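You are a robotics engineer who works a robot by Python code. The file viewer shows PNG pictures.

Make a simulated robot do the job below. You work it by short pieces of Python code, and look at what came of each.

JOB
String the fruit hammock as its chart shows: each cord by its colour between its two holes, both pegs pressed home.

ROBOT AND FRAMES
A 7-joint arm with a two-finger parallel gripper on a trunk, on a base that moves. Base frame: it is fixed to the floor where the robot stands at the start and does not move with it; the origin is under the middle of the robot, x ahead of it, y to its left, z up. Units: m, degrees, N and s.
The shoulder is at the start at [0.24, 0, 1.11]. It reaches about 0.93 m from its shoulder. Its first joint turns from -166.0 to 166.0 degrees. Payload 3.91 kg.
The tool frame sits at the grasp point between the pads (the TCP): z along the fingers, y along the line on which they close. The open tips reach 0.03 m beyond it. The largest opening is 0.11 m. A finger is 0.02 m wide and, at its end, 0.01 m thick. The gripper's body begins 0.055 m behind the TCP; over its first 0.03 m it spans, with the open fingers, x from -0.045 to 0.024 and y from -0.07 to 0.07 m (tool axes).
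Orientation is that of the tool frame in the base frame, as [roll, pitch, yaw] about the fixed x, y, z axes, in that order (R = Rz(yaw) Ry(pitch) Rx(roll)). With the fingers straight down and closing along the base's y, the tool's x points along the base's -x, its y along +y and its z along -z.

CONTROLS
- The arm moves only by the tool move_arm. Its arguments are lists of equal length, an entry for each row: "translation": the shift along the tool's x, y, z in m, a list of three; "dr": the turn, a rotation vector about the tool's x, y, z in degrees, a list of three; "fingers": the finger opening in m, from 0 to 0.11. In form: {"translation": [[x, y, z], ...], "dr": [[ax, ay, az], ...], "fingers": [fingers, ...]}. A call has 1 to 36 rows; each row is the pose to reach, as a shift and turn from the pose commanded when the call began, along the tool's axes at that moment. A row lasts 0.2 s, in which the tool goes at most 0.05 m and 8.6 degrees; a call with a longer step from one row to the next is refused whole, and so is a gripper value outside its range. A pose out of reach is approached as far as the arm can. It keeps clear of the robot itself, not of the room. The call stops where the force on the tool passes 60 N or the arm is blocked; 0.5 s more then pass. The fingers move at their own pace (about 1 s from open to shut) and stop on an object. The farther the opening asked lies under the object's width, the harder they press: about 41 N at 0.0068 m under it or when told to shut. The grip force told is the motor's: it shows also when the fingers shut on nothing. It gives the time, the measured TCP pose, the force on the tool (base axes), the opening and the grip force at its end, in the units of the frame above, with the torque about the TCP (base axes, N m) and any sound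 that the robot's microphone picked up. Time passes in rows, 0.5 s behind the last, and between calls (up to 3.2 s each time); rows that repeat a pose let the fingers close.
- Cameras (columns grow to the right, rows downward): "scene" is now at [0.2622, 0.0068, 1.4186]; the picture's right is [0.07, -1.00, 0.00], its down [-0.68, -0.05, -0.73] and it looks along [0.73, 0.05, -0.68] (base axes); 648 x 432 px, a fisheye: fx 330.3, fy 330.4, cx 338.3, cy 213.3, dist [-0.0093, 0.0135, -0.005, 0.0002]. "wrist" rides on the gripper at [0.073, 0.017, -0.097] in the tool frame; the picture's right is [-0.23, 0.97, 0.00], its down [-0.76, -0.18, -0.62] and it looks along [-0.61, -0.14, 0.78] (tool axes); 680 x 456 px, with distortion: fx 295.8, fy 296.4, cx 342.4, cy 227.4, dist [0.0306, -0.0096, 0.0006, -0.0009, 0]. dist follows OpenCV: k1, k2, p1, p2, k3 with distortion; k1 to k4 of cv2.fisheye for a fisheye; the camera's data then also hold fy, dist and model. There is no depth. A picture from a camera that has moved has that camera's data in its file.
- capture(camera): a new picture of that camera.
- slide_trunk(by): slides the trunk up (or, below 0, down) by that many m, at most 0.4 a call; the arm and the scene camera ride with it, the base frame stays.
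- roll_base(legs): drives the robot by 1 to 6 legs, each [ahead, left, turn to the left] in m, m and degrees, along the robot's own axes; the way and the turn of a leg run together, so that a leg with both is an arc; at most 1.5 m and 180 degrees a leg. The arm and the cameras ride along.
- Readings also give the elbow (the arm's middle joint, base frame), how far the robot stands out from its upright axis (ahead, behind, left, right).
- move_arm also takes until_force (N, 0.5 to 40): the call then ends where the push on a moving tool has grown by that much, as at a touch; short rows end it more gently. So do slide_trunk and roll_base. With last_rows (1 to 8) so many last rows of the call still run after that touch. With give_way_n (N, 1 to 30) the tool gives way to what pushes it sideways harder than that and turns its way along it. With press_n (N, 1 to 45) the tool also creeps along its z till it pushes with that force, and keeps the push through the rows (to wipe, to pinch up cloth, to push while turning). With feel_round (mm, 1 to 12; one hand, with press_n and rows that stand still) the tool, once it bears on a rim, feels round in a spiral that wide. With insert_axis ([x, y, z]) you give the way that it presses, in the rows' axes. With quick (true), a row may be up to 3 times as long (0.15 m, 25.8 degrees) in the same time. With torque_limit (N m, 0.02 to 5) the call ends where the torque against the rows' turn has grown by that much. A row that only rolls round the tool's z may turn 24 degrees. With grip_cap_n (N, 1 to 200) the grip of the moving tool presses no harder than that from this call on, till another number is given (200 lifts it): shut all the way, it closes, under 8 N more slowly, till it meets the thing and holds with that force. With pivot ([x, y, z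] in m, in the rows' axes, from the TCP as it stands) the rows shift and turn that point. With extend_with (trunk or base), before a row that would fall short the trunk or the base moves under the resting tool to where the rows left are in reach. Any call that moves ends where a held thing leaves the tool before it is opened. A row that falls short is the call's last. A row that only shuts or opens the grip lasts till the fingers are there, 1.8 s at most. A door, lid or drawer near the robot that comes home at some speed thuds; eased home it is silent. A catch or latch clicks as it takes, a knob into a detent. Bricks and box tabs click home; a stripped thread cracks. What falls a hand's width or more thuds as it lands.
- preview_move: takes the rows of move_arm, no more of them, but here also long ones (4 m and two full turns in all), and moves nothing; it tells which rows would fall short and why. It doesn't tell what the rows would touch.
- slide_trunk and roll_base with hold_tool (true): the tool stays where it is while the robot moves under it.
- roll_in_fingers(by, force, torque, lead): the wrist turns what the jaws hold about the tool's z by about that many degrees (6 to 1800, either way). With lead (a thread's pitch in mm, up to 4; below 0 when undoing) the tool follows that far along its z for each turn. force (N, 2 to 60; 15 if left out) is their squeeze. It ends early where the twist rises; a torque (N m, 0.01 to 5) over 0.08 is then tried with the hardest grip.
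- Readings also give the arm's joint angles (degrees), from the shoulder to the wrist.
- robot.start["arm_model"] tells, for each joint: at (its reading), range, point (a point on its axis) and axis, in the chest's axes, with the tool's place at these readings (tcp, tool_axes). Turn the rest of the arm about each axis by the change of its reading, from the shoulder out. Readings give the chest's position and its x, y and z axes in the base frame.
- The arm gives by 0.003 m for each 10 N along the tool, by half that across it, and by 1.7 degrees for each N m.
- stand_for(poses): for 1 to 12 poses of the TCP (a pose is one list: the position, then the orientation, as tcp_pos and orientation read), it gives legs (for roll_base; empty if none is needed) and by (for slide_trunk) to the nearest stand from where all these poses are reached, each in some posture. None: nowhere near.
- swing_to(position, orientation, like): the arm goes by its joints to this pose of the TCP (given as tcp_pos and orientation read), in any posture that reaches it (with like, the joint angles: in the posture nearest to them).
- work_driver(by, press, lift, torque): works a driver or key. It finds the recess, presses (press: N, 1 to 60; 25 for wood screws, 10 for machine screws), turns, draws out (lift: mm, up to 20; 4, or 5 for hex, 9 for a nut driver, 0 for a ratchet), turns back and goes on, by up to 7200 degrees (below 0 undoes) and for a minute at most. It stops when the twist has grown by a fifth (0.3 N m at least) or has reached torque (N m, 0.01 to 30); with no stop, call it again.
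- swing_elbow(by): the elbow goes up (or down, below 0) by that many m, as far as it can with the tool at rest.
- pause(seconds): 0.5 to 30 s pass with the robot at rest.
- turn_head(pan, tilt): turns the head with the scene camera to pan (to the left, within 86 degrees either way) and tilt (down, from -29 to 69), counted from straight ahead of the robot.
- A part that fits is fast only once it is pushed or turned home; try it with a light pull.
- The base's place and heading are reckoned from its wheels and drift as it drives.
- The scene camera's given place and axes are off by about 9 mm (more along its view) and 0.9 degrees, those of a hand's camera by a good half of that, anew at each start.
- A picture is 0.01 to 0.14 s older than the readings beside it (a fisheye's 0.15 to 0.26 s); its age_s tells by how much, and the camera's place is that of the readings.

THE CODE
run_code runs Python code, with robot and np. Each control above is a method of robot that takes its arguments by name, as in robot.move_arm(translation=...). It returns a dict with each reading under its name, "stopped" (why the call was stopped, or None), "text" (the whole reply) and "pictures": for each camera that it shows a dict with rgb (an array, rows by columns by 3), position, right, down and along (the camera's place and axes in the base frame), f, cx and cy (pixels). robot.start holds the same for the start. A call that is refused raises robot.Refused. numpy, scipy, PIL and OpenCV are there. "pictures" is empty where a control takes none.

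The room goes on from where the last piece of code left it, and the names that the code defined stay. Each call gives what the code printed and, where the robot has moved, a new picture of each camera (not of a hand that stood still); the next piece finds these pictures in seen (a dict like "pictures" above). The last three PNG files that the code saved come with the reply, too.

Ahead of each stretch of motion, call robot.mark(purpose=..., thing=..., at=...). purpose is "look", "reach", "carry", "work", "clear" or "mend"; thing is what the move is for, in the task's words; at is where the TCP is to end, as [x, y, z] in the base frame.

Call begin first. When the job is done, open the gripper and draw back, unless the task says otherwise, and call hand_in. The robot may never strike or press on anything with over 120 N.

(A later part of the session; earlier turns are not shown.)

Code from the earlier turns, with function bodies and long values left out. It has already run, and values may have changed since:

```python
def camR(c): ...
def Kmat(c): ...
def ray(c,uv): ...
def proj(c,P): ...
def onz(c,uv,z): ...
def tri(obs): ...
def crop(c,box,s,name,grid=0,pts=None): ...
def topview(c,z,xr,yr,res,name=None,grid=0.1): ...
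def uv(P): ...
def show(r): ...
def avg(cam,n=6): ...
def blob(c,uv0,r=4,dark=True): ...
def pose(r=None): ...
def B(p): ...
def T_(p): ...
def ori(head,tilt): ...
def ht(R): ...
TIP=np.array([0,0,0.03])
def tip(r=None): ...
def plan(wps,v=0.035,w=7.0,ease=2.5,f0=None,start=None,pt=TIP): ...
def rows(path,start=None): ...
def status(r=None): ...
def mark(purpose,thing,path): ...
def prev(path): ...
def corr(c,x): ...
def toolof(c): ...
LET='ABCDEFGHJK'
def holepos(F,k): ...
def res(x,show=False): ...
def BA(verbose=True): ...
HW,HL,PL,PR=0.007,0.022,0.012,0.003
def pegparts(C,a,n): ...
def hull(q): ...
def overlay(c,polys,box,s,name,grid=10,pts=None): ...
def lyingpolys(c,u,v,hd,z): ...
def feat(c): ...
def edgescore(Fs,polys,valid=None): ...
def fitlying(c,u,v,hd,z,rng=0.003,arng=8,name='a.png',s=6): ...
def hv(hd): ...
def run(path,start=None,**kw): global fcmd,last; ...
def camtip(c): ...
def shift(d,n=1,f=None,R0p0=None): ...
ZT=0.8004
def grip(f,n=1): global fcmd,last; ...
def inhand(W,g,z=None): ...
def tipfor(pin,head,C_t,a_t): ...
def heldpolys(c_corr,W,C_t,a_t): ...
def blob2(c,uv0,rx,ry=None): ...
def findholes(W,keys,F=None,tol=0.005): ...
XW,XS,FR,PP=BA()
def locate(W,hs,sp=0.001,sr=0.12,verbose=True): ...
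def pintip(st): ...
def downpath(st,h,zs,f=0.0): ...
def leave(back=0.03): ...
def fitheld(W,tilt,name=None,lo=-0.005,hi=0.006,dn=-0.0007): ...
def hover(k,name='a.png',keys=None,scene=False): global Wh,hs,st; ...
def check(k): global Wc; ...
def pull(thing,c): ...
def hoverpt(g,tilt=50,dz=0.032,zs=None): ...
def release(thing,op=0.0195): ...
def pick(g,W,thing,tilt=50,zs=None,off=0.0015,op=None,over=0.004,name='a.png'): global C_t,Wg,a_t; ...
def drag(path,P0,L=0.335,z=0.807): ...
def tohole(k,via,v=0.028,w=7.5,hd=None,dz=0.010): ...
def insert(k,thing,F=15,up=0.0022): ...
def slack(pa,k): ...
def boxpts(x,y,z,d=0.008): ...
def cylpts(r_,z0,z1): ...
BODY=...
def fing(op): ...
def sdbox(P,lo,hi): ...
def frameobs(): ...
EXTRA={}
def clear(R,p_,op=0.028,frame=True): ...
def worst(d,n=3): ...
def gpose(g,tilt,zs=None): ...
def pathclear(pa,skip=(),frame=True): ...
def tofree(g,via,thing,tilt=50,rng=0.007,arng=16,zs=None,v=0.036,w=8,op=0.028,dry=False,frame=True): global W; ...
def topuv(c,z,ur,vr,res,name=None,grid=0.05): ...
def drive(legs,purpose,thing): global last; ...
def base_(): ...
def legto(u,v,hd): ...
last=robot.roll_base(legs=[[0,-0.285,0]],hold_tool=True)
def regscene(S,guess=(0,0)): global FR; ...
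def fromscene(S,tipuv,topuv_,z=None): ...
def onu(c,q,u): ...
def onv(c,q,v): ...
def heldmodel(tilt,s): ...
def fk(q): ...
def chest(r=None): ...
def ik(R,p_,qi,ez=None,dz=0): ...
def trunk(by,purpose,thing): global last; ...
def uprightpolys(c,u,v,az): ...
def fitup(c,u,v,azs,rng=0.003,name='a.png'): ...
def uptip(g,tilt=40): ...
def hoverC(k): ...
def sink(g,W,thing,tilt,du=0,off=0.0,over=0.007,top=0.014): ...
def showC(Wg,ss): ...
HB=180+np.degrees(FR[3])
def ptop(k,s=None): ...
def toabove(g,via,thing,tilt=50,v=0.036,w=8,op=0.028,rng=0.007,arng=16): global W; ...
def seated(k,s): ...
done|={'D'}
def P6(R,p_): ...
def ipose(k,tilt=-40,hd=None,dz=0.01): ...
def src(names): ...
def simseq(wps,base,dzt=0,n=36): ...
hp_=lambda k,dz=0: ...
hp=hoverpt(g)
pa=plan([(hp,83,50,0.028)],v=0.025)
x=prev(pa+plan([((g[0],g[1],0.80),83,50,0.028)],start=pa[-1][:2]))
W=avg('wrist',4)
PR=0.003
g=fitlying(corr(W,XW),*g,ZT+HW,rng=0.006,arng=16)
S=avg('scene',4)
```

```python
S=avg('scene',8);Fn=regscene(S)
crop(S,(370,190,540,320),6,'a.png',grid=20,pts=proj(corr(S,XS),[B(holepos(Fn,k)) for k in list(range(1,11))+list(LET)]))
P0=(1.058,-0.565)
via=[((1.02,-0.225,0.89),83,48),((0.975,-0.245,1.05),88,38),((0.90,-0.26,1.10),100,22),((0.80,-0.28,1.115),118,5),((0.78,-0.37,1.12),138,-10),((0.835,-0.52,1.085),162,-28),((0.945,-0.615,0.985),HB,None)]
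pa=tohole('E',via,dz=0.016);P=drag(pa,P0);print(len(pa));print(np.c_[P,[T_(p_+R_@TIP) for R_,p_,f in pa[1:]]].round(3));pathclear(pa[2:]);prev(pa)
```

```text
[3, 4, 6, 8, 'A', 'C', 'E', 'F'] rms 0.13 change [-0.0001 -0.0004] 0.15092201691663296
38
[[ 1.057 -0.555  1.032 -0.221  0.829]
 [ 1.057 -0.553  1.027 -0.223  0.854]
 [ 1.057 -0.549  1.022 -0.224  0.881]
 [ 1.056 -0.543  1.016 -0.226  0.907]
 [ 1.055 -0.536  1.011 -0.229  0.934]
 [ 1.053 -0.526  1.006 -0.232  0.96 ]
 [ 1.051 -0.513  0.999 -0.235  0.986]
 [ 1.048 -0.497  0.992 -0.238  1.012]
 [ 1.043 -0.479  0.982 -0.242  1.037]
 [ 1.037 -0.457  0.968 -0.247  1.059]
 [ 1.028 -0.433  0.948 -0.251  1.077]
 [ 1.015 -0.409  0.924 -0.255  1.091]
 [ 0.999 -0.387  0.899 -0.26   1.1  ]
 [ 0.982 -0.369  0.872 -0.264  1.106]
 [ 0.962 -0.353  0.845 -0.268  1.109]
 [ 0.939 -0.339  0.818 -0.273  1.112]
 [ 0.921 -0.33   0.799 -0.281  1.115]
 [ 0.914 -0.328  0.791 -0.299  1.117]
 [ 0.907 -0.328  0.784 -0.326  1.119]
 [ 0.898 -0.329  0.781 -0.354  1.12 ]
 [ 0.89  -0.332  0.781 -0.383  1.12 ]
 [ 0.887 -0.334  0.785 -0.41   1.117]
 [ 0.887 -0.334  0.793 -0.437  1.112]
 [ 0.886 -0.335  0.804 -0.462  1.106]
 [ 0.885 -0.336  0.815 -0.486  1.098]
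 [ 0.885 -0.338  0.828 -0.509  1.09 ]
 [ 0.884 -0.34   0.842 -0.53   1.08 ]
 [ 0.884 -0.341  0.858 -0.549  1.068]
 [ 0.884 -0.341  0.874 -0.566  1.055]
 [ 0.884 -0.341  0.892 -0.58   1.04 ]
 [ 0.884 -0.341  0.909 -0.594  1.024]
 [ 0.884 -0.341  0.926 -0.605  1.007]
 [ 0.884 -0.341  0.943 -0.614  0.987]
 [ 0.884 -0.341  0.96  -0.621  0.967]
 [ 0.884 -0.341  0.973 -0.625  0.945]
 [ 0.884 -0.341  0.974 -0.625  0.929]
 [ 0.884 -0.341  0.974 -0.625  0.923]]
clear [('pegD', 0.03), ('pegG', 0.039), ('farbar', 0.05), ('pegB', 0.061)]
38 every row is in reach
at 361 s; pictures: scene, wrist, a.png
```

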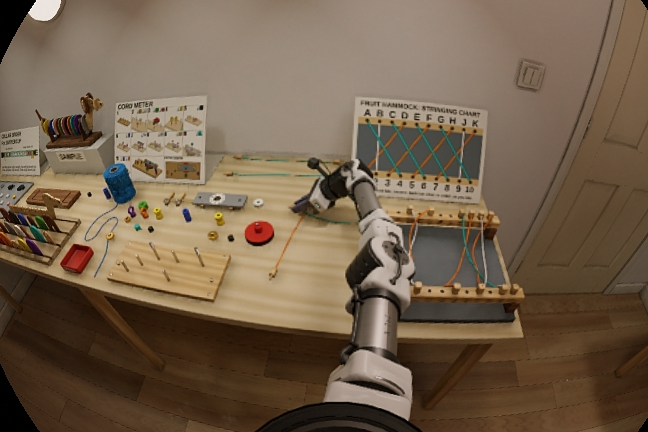

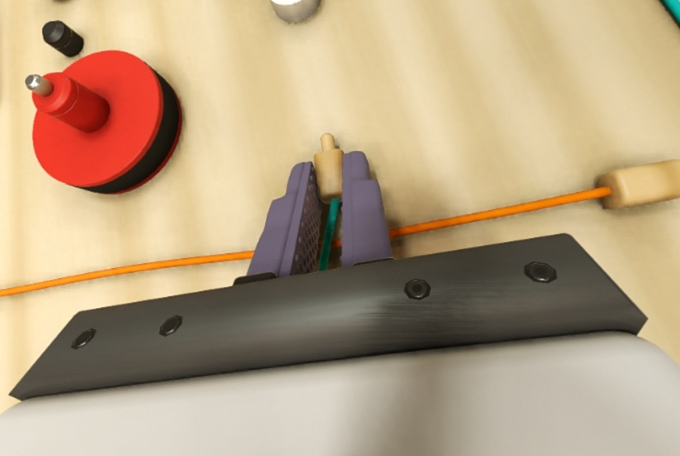

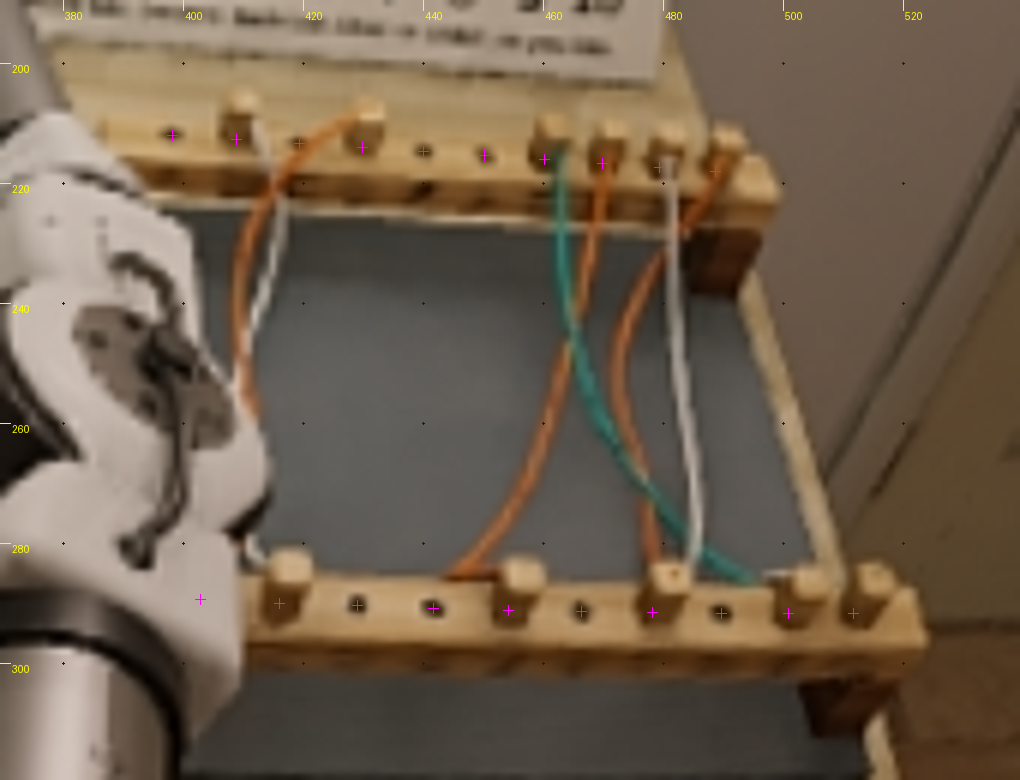

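```python
FR=Fn;HB=180+np.degrees(FR[3]);HC=HB-180
via=[((1.02,-0.225,0.89),83,48),((0.975,-0.245,1.05),88,38),((0.89,-0.262,1.105),100,22),((0.775,-0.285,1.12),118,6),((0.762,-0.38,1.122),138,-8),((0.835,-0.51,1.118),160,-24),((0.945,-0.61,1.0),HB,None)]
pa=tohole('E',via,dz=0.016,v=0.031);P=drag(pa,P0);print(len(pa));print(np.c_[P,[T_(p_+R_@TIP) for R_,p_,f in pa[1:]]].round(3)[10:]);pathclear(pa[2:]);prev(pa)
for gg in [(0.85,-0.38,90),(0.85,-0.38,105),(0.86,-0.39,100)]: print(gg,worst(clear(*gpose(gg,50))))
```

```text
36
[[ 1.011 -0.404  0.92  -0.256  1.094]
 [ 0.992 -0.378  0.892 -0.262  1.105]
 [ 0.971 -0.358  0.862 -0.266  1.11 ]
 [ 0.946 -0.341  0.832 -0.27   1.114]
 [ 0.917 -0.326  0.802 -0.275  1.117]
 [ 0.892 -0.317  0.777 -0.283  1.12 ]
 [ 0.886 -0.316  0.77  -0.3    1.121]
 [ 0.88  -0.316  0.765 -0.329  1.121]
 [ 0.869 -0.319  0.763 -0.36   1.122]
 [ 0.857 -0.327  0.763 -0.392  1.122]
 [ 0.848 -0.335  0.773 -0.422  1.122]
 [ 0.842 -0.345  0.788 -0.449  1.121]
 [ 0.837 -0.359  0.807 -0.474  1.12 ]
 [ 0.834 -0.377  0.826 -0.499  1.119]
 [ 0.835 -0.392  0.846 -0.523  1.115]
 [ 0.835 -0.392  0.865 -0.543  1.103]
 [ 0.835 -0.392  0.882 -0.561  1.086]
 [ 0.835 -0.392  0.899 -0.576  1.066]
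 [ 0.835 -0.392  0.915 -0.589  1.045]
 [ 0.835 -0.392  0.931 -0.601  1.022]
 [ 0.835 -0.392  0.946 -0.611  0.998]
 [ 0.835 -0.392  0.962 -0.619  0.973]
 [ 0.835 -0.392  0.973 -0.625  0.947]
 [ 0.835 -0.392  0.974 -0.625  0.929]
 [ 0.835 -0.392  0.974 -0.625  0.923]]
clear [('pegD', 0.03), ('pegG', 0.039), ('farbar', 0.05), ('pegB', 0.061)]
36 every row is in reach
(0.85, -0.38, 90) [('board', 0.018), ('table', 0.028), ('post2', 0.043)]
(0.85, -0.38, 105) [('post2', 0.013), ('farbar', 0.013), ('board', 0.017)]
(0.86, -0.39, 100) [('post2', 0.014), ('farbar', 0.015), ('board', 0.017)]
at 361 s; pictures: scene, wrist
```

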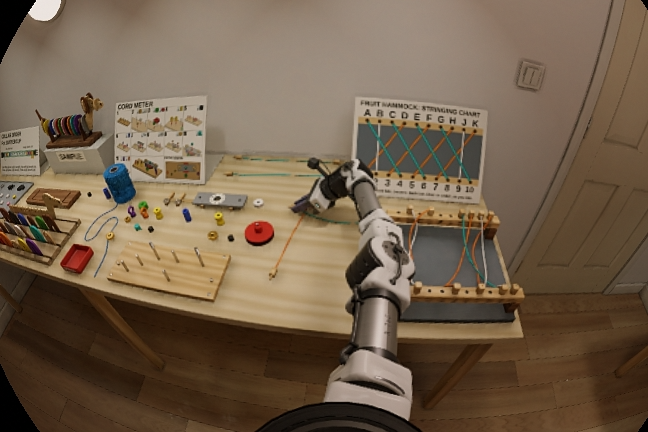

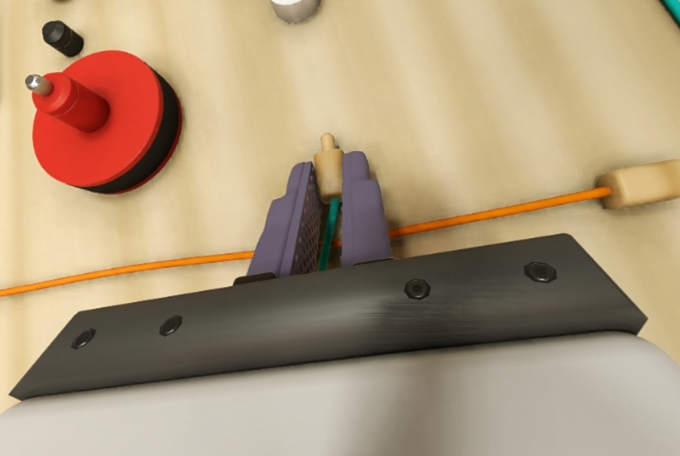

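```python
mark('carry','second teal cord peg to hole E',pa);run(pa)
hover('E');S=avg('scene',4);crop(S,(250,150,530,330),4,'b.png',grid=20)
```

```text
t 368.1 stop None tip [ 0.9723 -0.6265  0.9224] head/tilt/roll [-177.2  -40.     0.2] F [-0.  -0.1  0.3] open 0.0137 grip 40.8 q [72.1, 79.0, -84.6, 95.1, -116.9, 59.5, -153.8] elbow [ 0.481 -0.76   1.071] trunk [-0.651, 0.032]
["joints allow a turn about the tool's z of: [360.0, -20.0]"]
locate ['A', 'C', 'F'] shift mm [-0.2  1.2 -0.4] rot [0.04 0.01 0.11] rms px 1.66
pin-hole mm [-3.3 -0.2 15.5] axis [-0.002  0.006 -1.   ]
at 368 s; pictures: scene, wrist, a.png, b.png
```

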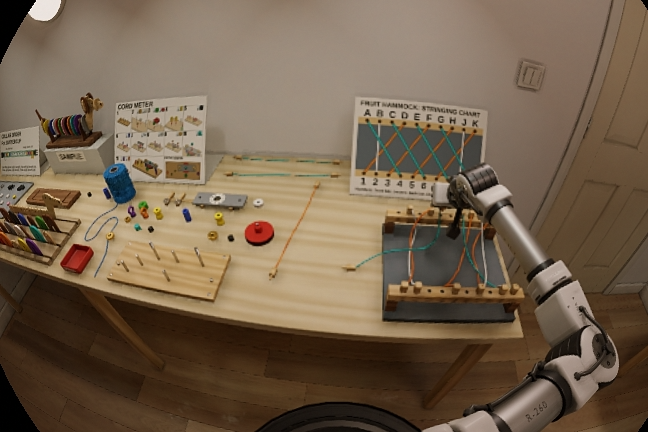

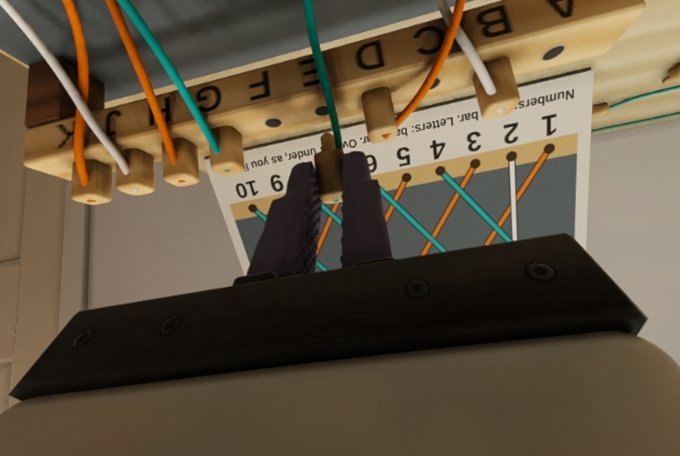

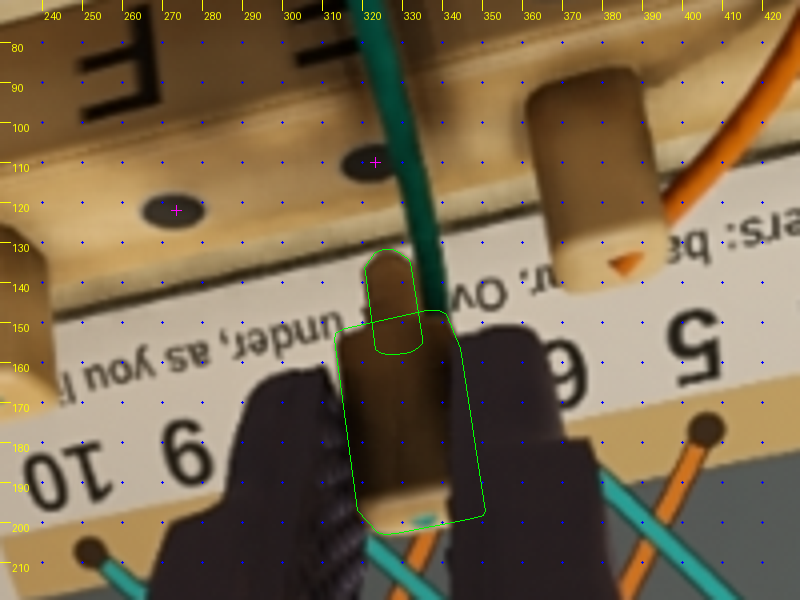

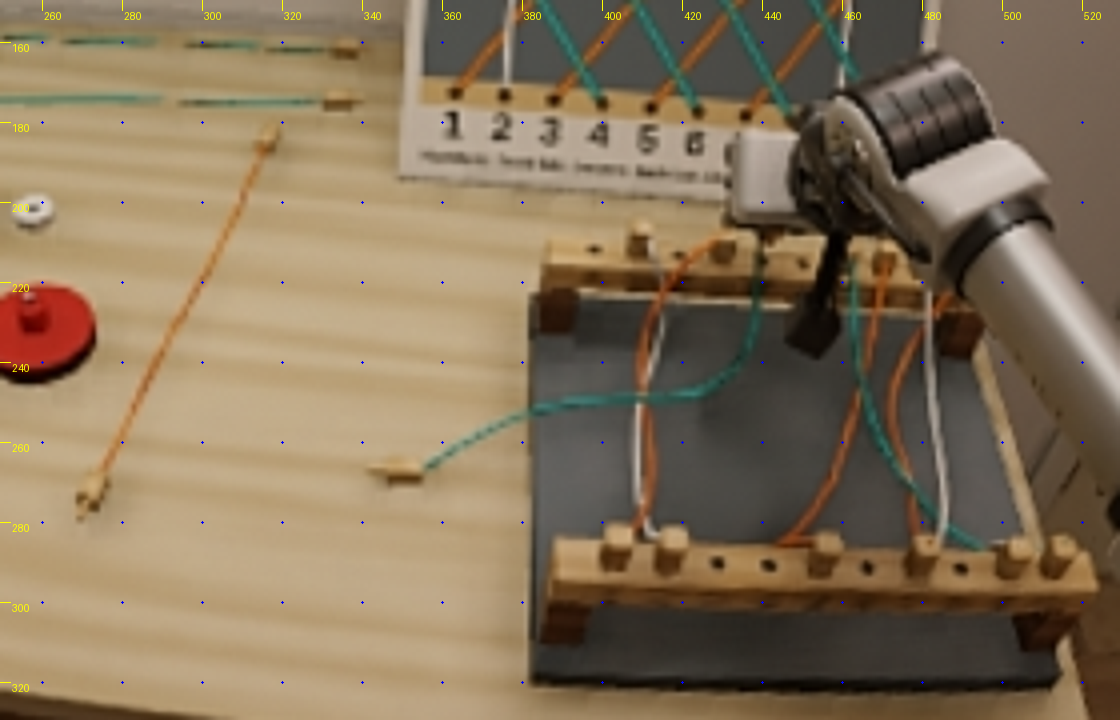

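```python
hs.pop('C',None);st=locate(Wh,hs,sp=0.002);h=holepos(FR,'E');print(((pintip(st)-h)*1e3).round(1))
pa=downpath(st,h,[0.012,0.007,0.006]);mark('carry','second teal cord peg to hole E',pa);run(pa,st)
hover('E',keys=['A','F'])
```

```text
locate ['A', 'F'] shift mm [-0.2  1.5 -0.3] rot [-0.01  0.    0.02] rms px 0.02
[-3.4  0.1 15.5]
t 369.0 stop None tip [ 0.9758 -0.6265  0.914 ] head/tilt/roll [-177.   -40.     0.3] F [-0.  -0.5  0. ] open 0.0137 grip 41.2 q [71.4, 77.8, -84.7, 93.9, -117.8, 59.1, -154.4] elbow [ 0.485 -0.757  1.061] trunk [-0.651, 0.032]
["joints allow a turn about the tool's z of: [360.0, -30.0]"]
locate ['A', 'F'] shift mm [-0.7 -0.1  0.6] rot [ 0.07  0.01 -0.03] rms px 0.1
pin-hole mm [ 1.1 -0.6  6. ] axis [-0.003  0.005 -1.   ]
at 369 s; pictures: scene, wrist, a.png
```

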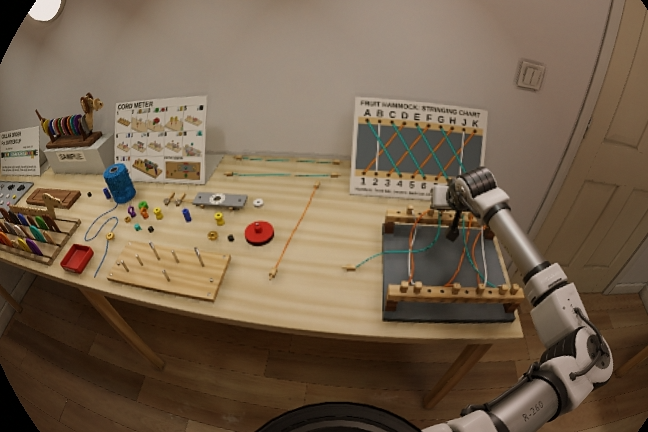

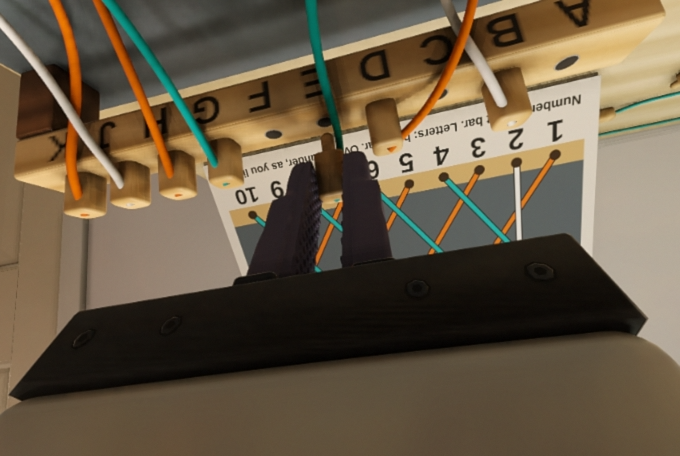

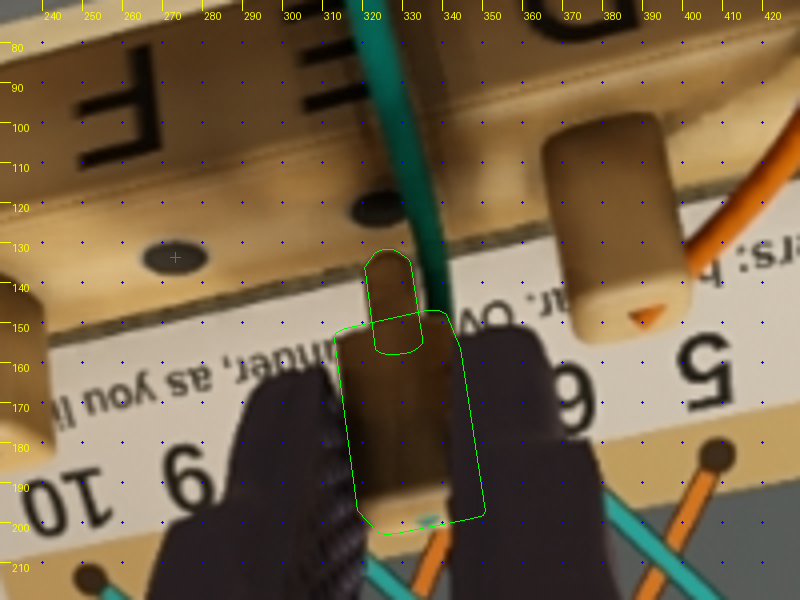

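```python
ok=insert('E','second teal cord peg into hole E',up=0.003);print(ok)
```

```text
t 372.3 stop None tip [ 0.9761 -0.6265  0.8946] head/tilt/roll [-177.1  -39.9    0.2] F [ 0.   0.4 -1.9] open 0.0137 grip 40.7 q [71.5, 76.7, -86.3, 93.5, -119.0, 57.5, -154.3] elbow [ 0.486 -0.752  1.057] trunk [-0.651, 0.031]
["joints allow a turn about the tool's z of: [360.0, -30.0]", 'a touch in row 10; it went on from row 14', 'heard: snap']
locate ['A', 'C', 'F'] shift mm [-1.5  0.8 -0.7] rot [0.1  0.02 0.12] rms px 3.06
pin-hole mm [  1.1  -0.2 -13.3]
True
at 372 s; pictures: scene, wrist, a.png
```

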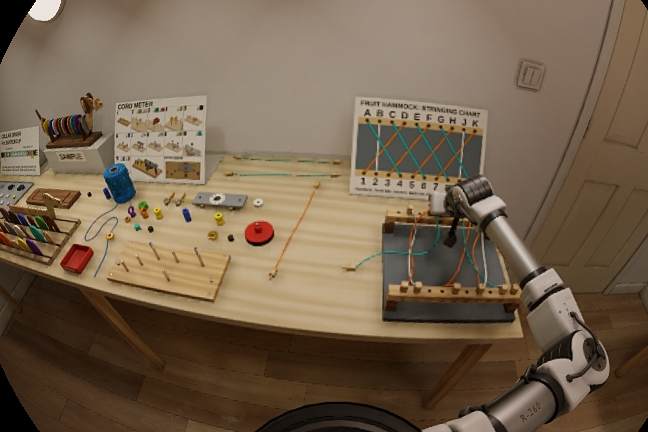

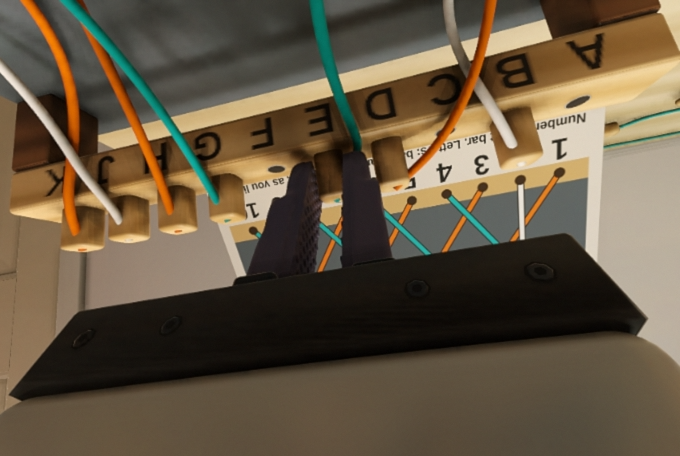

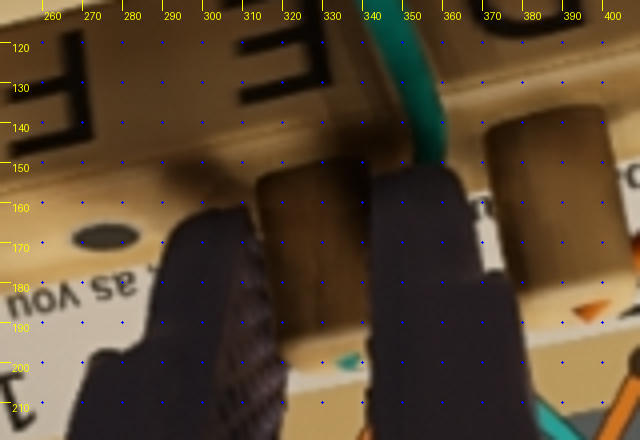

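```python
done|={'E'}
S=avg('scene',8);crop(S,(325,245,385,285),14,'a.png',grid=5)
```

```text
at 372 s; pictures: a.png
```

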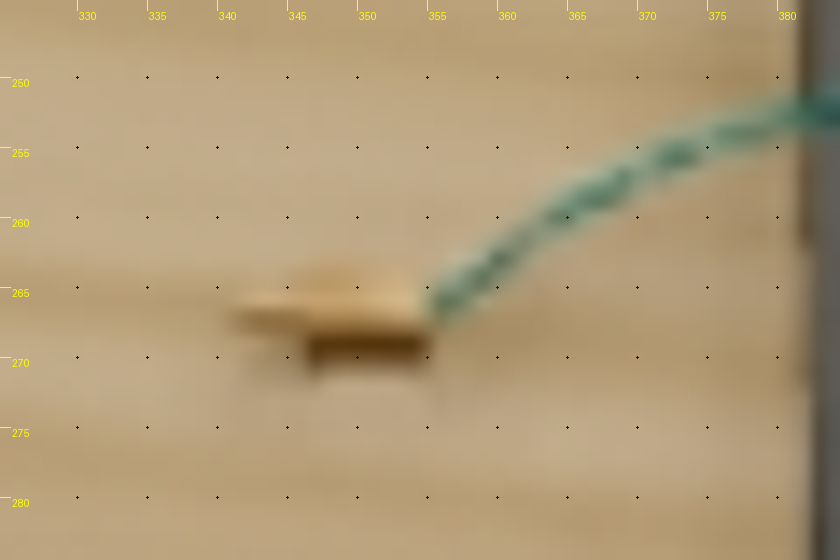

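```python
g=fromscene(S,(341,266.7),(355.2,267))
for t in (50,45,40): print(t,worst(clear(*gpose(g,t))))
via=[((0.92,-0.58,0.965),165,-22),((0.865,-0.48,0.965),125,18)]
pa=tofree(g,via,'second teal cord, free peg',dry=True)
```

```text
len 0.035 [ 0.8371 -0.4074  0.8074] 96.33151950846931
50 [('board', 0.017), ('table', 0.028), ('post0', 0.043)]
45 [('board', 0.024), ('table', 0.035), ('nearbar', 0.043)]
40 [('board', 0.032), ('table', 0.043), ('nearbar', 0.043)]
clear [('nearbar', 0.043), ('post0', 0.043), ('farbar', 0.045), ('post2', 0.045)]
21 every row is in reach
at 372 s; pictures: scene, wrist
```

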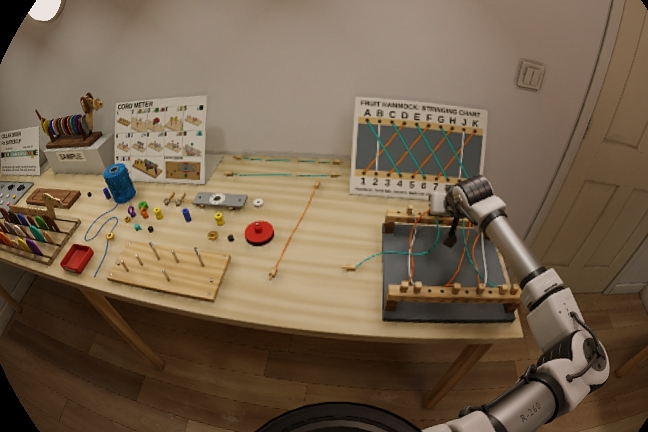

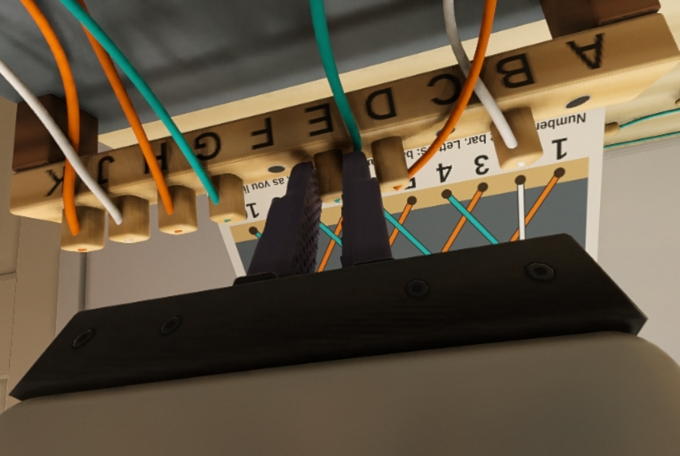

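```python
release('second teal cord peg in hole E',0.0175)
g=tofree(g,via,'second teal cord, free peg')
```

```text
t 373.2 stop None tip [ 0.9761 -0.6271  0.8968] head/tilt/roll [-177.1  -39.9    0.2] F [ 0.2 -0.7  0.2] open 0.018 grip 0.1 q [71.7, 76.8, -86.3, 93.7, -118.9, 57.6, -154.3] elbow [ 0.487 -0.755  1.056] trunk [-0.651, 0.031]
['mean force: [0.44, 0.27, -1.59]', "joints allow a turn about the tool's z of: [360.0, -30.0]"]
clear [('nearbar', 0.043), ('post0', 0.043), ('farbar', 0.045), ('post2', 0.045)]
21 every row is in reach
t 378.0 stop None tip [ 0.8374 -0.4089  0.8411] head/tilt/roll [96.4 50.2  0.1] F [0.3 0.1 0.1] open 0.0278 grip 0.0 q [63.4, 64.2, -83.8, 85.9, -68.0, 79.3, -76.0] elbow [ 0.516 -0.706  0.98 ] trunk [-0.651, 0.031]
["joints allow a turn about the tool's z of: [300.0, -100.0]"]
peg [ 0.8387 -0.4089 97.4531] score 0.931
at 378 s; pictures: scene, wrist, a.png
```

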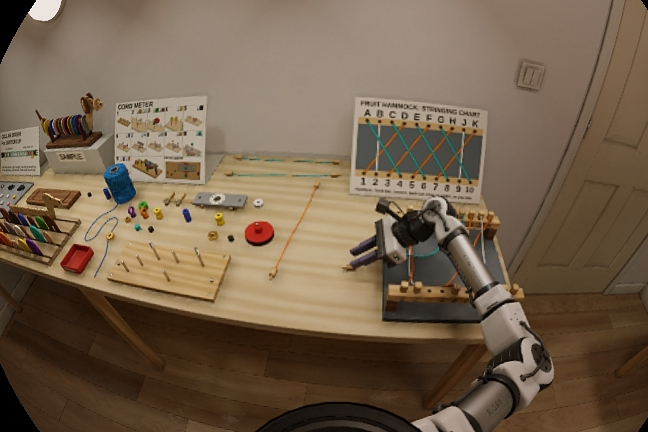

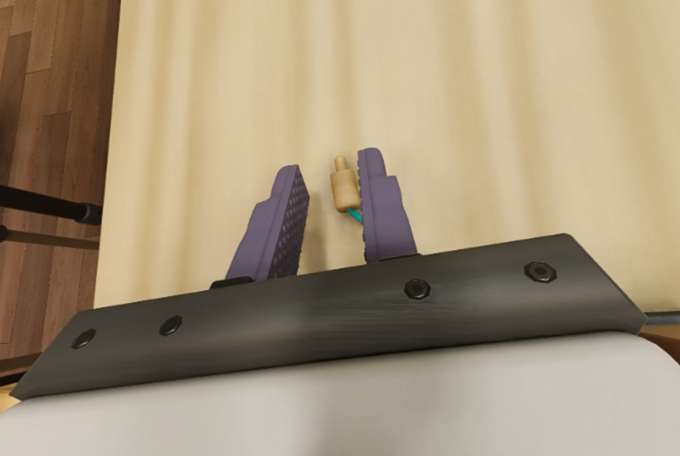

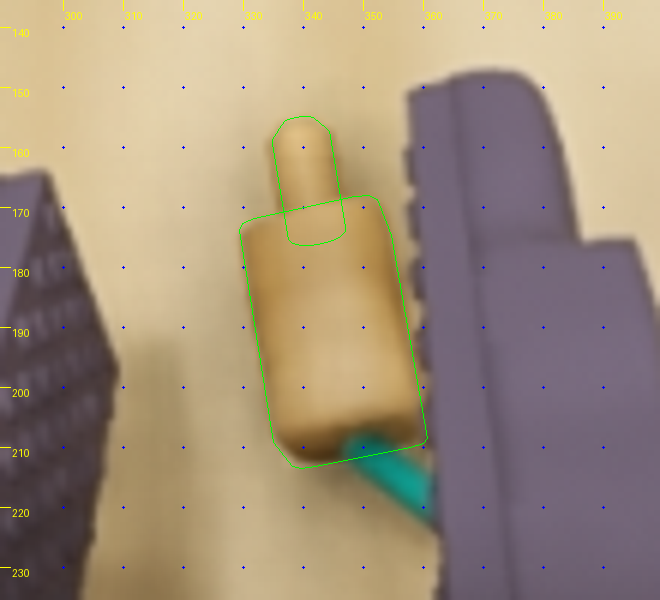

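```python
robot.mark(purpose='reach',thing='second teal cord, free peg',at=last['tcp_pos'])
last=robot.swing_elbow(by=0.07);status()
W=avg('wrist',4);g=fitlying(corr(W,XW),*g,ZT+HW,rng=0.003,arng=8,name='b.png')
pick(g,W,'second teal cord, free peg',tilt=50,over=0.009,off=0.001)
```

```text
t 378.9 stop None tip [ 0.8375 -0.4089  0.8413] head/tilt/roll [96.4 50.2  0.1] F [-0.1 -0.3  0.4] open 0.0278 grip 0.1 q [63.4, 76.2, -96.4, 86.0, -53.5, 69.1, -81.8] elbow [ 0.527 -0.723  1.044] trunk [-0.651, 0.031]
peg [ 0.8389 -0.4084 97.494 ] score 0.934
t 382.0 stop None tip [ 0.8389 -0.4073  0.808 ] head/tilt/roll [97.5 49.7  0.1] F [-0.1 -0.2 -0.1] open 0.0139 grip 41.3 q [61.9, 73.6, -97.9, 83.0, -55.2, 68.9, -84.6] elbow [ 0.53  -0.714  1.028] trunk [-0.649, 0.033]
["joints allow a turn about the tool's z of: [300.0, -90.0]", 'a touch in row 9; it went on from row 10']
camtip [ 0.8379 -0.4081  0.8079]
held offset mm -0.2 score 0.282
at 382 s; pictures: scene, wrist, b.png, a.png
```

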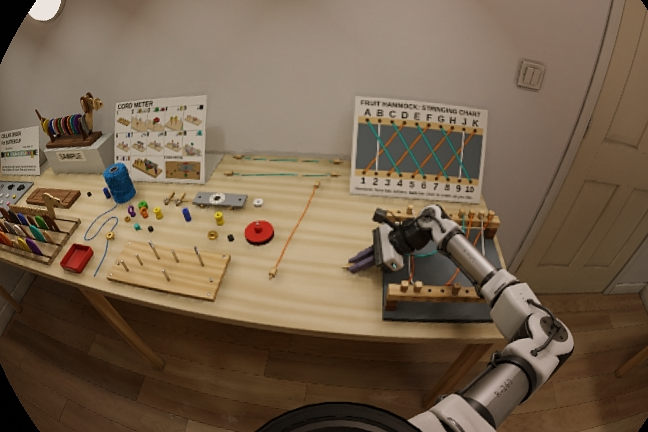

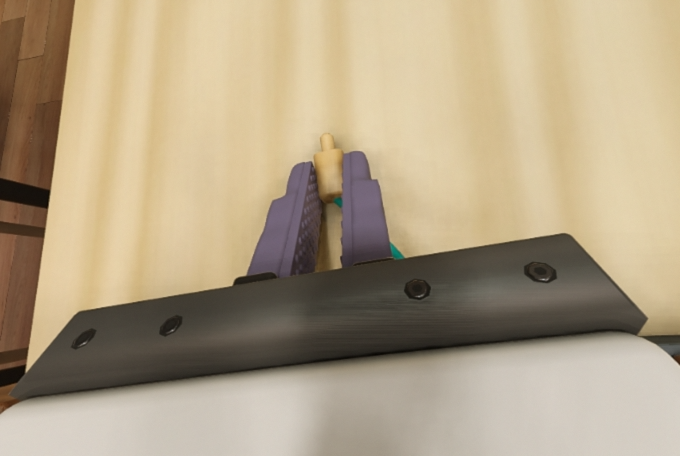

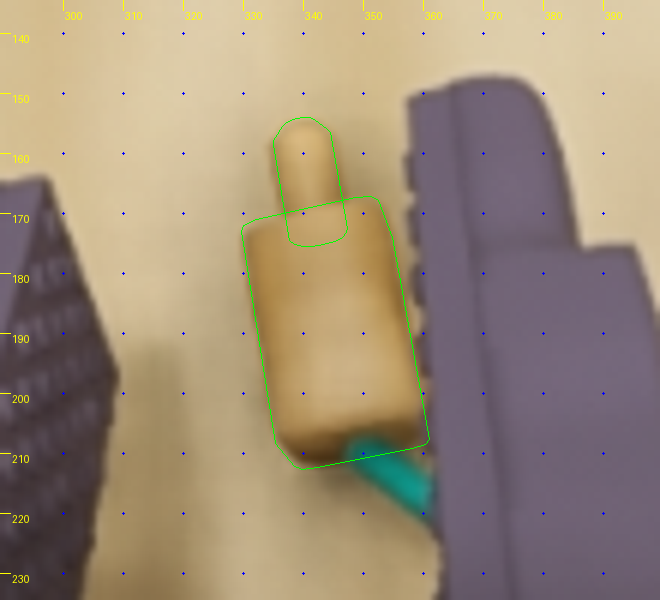

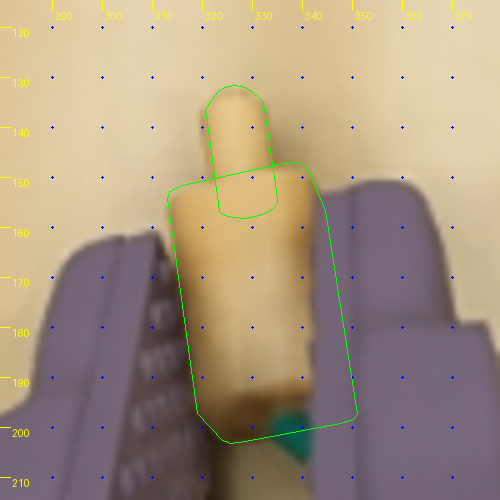

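```python
via=[((0.835,-0.41,0.88),98,46),((0.82,-0.45,1.01),115,22),((0.785,-0.57,1.06),150,-12),((0.75,-0.70,0.99),178,-36)]
pa=tohole(8,via,dz=0.019,v=0.031);slack(pa,'E');pathclear(pa[2:]);x=prev(pa);assert x['text']=='every row is in reach'
mark('carry','second teal cord peg to hole 8',pa);run(pa)
hover(8);S=avg('scene',4);crop(S,(350,170,560,340),5,'b.png',grid=20)
```

```text
max span 0.273
clear [('peg7', 0.032), ('peg9', 0.032), ('peg10', 0.041), ('post2', 0.045)]
25 every row is in reach
t 387.5 stop None tip [ 0.7358 -0.7216  0.9275] head/tilt/roll [-177.5  -40.2    0.1] F [ 0.6 -0.3 -0.5] open 0.0139 grip 40.9 q [114.0, 83.2, -90.9, 125.7, -105.9, 54.1, -164.5] elbow [ 0.227 -0.785  1.088] trunk [-0.649, 0.033]
["joints allow a turn about the tool's z of: [360.0, -10.0]"]
locate [3, 4, 6, 8] shift mm [ 0.3  1.4 -0.3] rot [ 0.05 -0.   -0.01] rms px 0.11
pin-hole mm [-2.3  0.1 19.2] axis [-0.002  0.001 -1.   ]
at 387 s; pictures: scene, wrist, a.png, b.png
```

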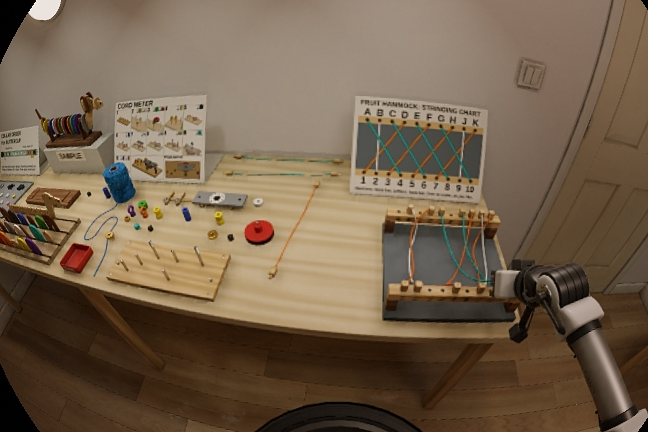

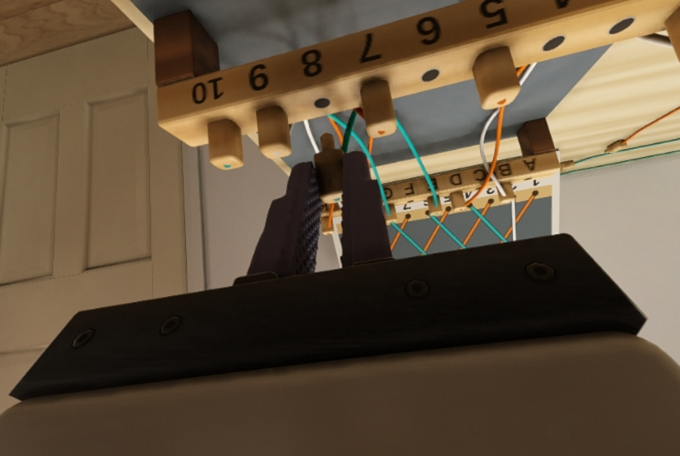

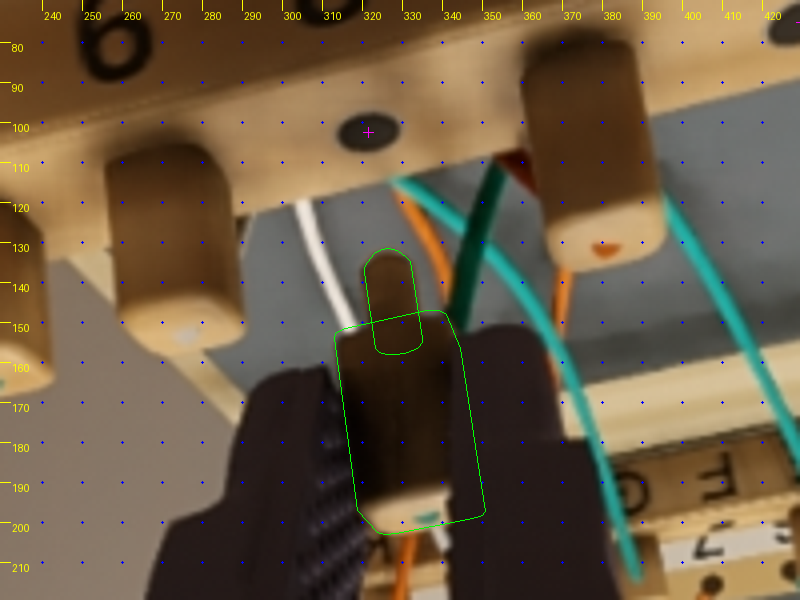

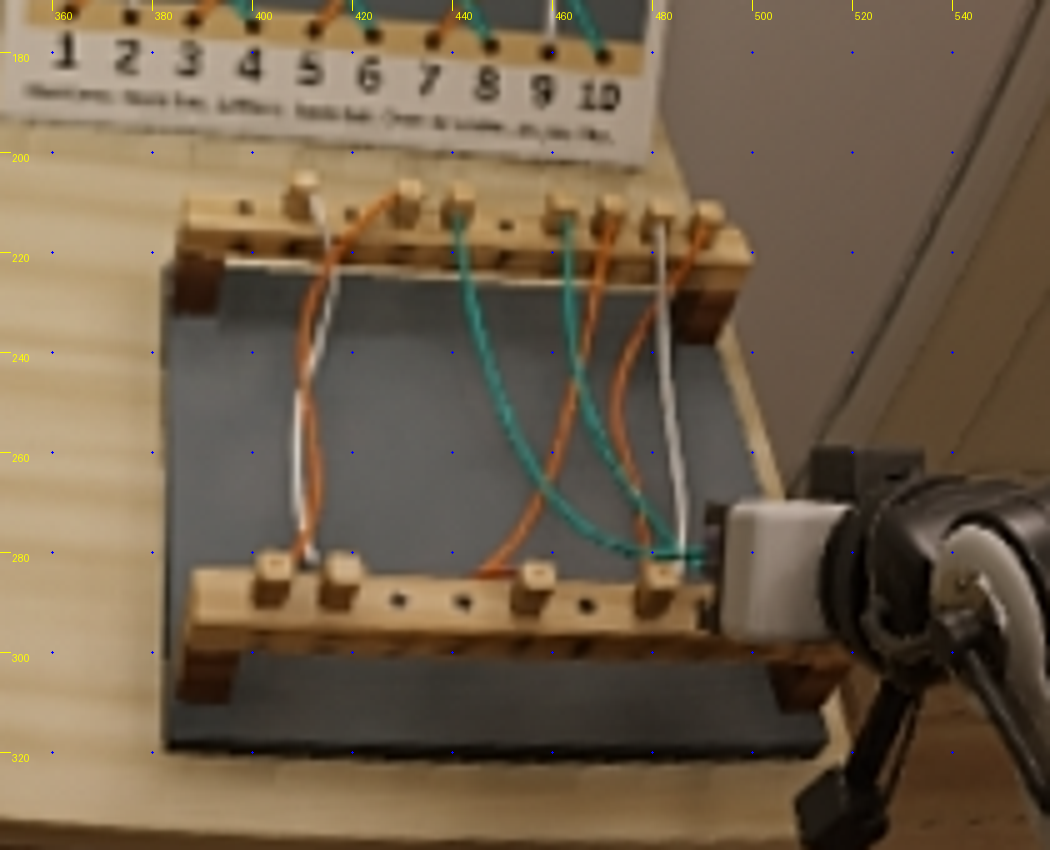

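```python
ok=insert(8,'second teal cord peg into hole 8',up=0.003);print(ok)
```

```text
t 391.1 stop None tip [ 0.739  -0.7222  0.8948] head/tilt/roll [-177.3  -40.1    0.1] F [-0.4  0.5 -5.2] open 0.0139 grip 41.1 q [113.6, 80.4, -94.6, 124.5, -110.1, 52.6, -164.9] elbow [ 0.231 -0.787  1.074] trunk [-0.648, 0.034]
["joints allow a turn about the tool's z of: [360.0, -20.0]", 'a touch in row 12; it went on from row 16', 'heard: snap']
locate [3, 4, 6] shift mm [-0.1  1.3  0. ] rot [ 0.07  0.   -0.04] rms px 0.12
pin-hole mm [  0.5  -0.1 -12.8]
True
at 391 s; pictures: scene, wrist, a.png
```

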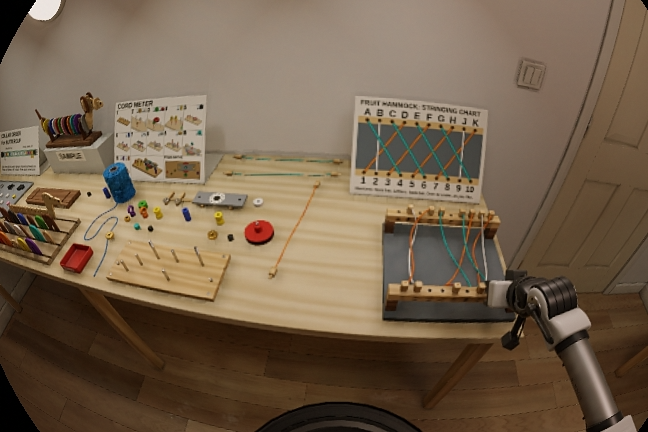

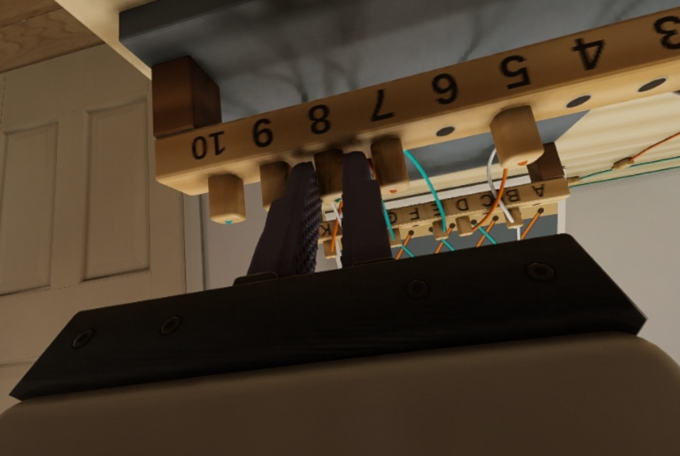

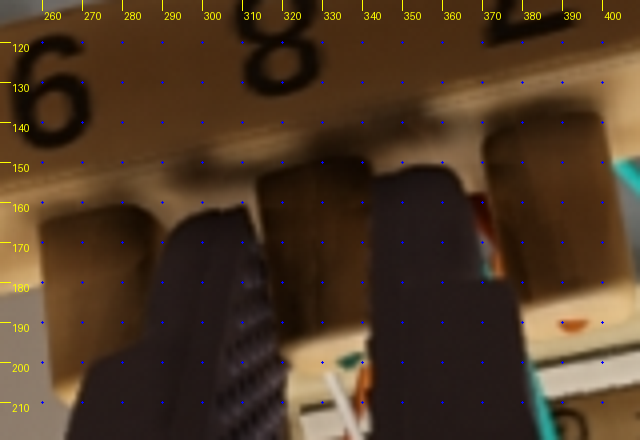

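```python
done|={8}
S=avg('scene',8);crop(S,(235,170,335,290),8,'a.png',grid=10)
crop(S,(255,260,295,290),20,'b.png',grid=5)
print(BODY.min(0),BODY.max(0),len(BODY))
```

```text
[-0.0541 -0.06   -0.2647] [ 0.1075  0.06   -0.055 ] 1802
at 391 s; pictures: a.png, b.png
```

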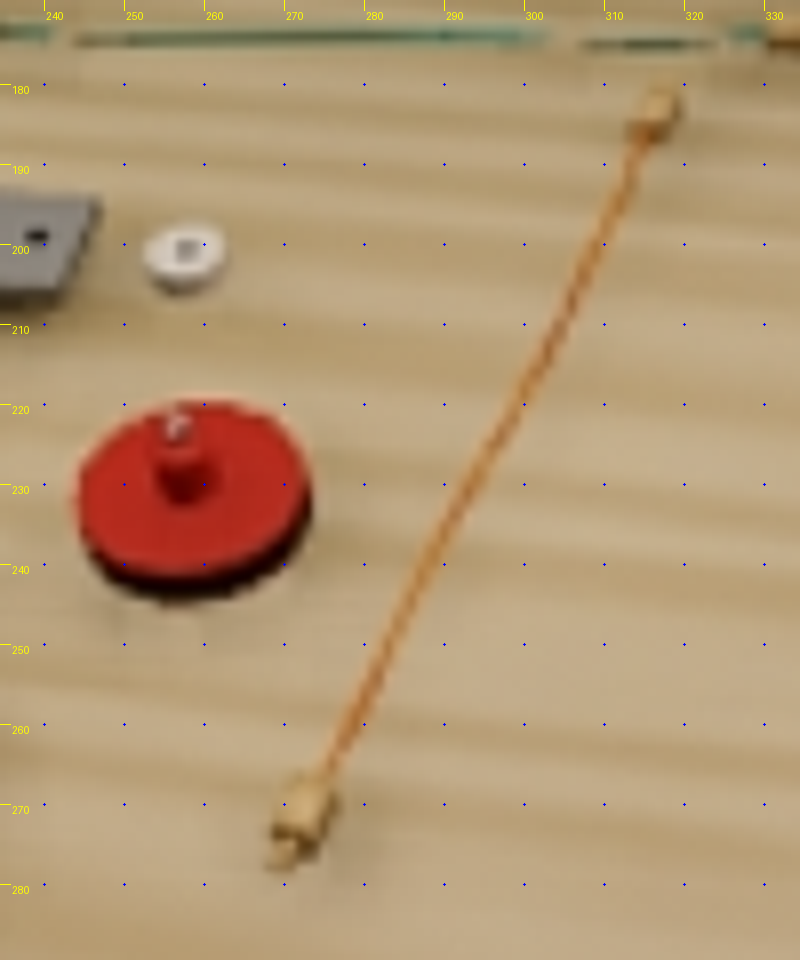

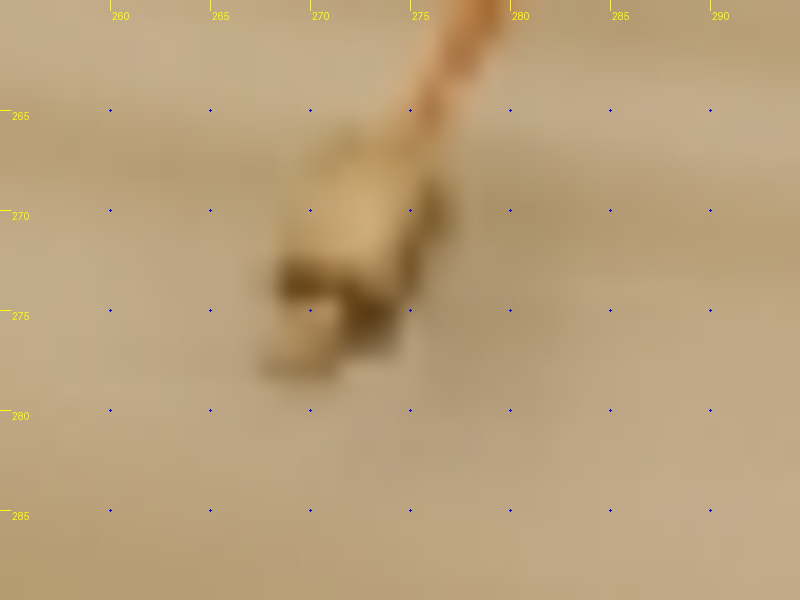

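```python
g=fromscene(S,(269.2,278),(274,268))
c=corr(S,XS)
for z in (0.812,0.818,0.824):
    q=uv(onz(c,[(243.5,232),(273,229),(261,219.6),(256,241.3),(257.5,230)],z));print(z,q.round(3).tolist())
cen=uv(onz(c,[(258,230)],0.818))[0];print(uv(onu(c,[(256.5,221)],cen[0])))
EXTRA['spool']=((cen[0]-0.043,cen[1]-0.043,0.8),(cen[0]+0.043,cen[1]+0.043,0.824))
EXTRA['knob']=((cen[0]-0.012,cen[1]-0.012,0.8),(cen[0]+0.012,cen[1]+0.012,0.86))
for hd_ in (175,165,160):
    for t in (50,45,40): print(hd_,t,worst(clear(*gpose((g[0],g[1],hd_),t))))
```

```text
len 0.032 [ 0.7927 -0.221   0.8074] 173.45067503423684
0.812 [[0.906, -0.106, 0.812], [0.93, -0.185, 0.812], [0.961, -0.141, 0.812], [0.878, -0.152, 0.812], [0.919, -0.143, 0.812]]
0.818 [[0.9, -0.11, 0.818], [0.924, -0.188, 0.818], [0.955, -0.143, 0.818], [0.873, -0.155, 0.818], [0.914, -0.146, 0.818]]
0.824 [[0.895, -0.113, 0.824], [0.918, -0.19, 0.824], [0.949, -0.146, 0.824], [0.868, -0.158, 0.824], [0.908, -0.149, 0.824]]
[[ 0.8327 -0.4053  0.8518]]
175 50 [('spool', 0.004), ('knob', 0.011), ('table', 0.028)]
175 45 [('knob', 0.011), ('spool', 0.012), ('table', 0.035)]
175 40 [('knob', 0.011), ('spool', 0.019), ('table', 0.043)]
165 50 [('spool', 0.004), ('knob', 0.028), ('table', 0.028)]
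165 45 [('spool', 0.012), ('knob', 0.028), ('table', 0.035)]
165 40 [('spool', 0.019), ('knob', 0.028), ('table', 0.043)]
160 50 [('spool', 0.008), ('table', 0.028), ('knob', 0.035)]
160 45 [('spool', 0.013), ('knob', 0.035), ('table', 0.035)]
160 40 [('spool', 0.02), ('knob', 0.035), ('table', 0.043)]
at 391 s; pictures: none, as the robot has not moved
```

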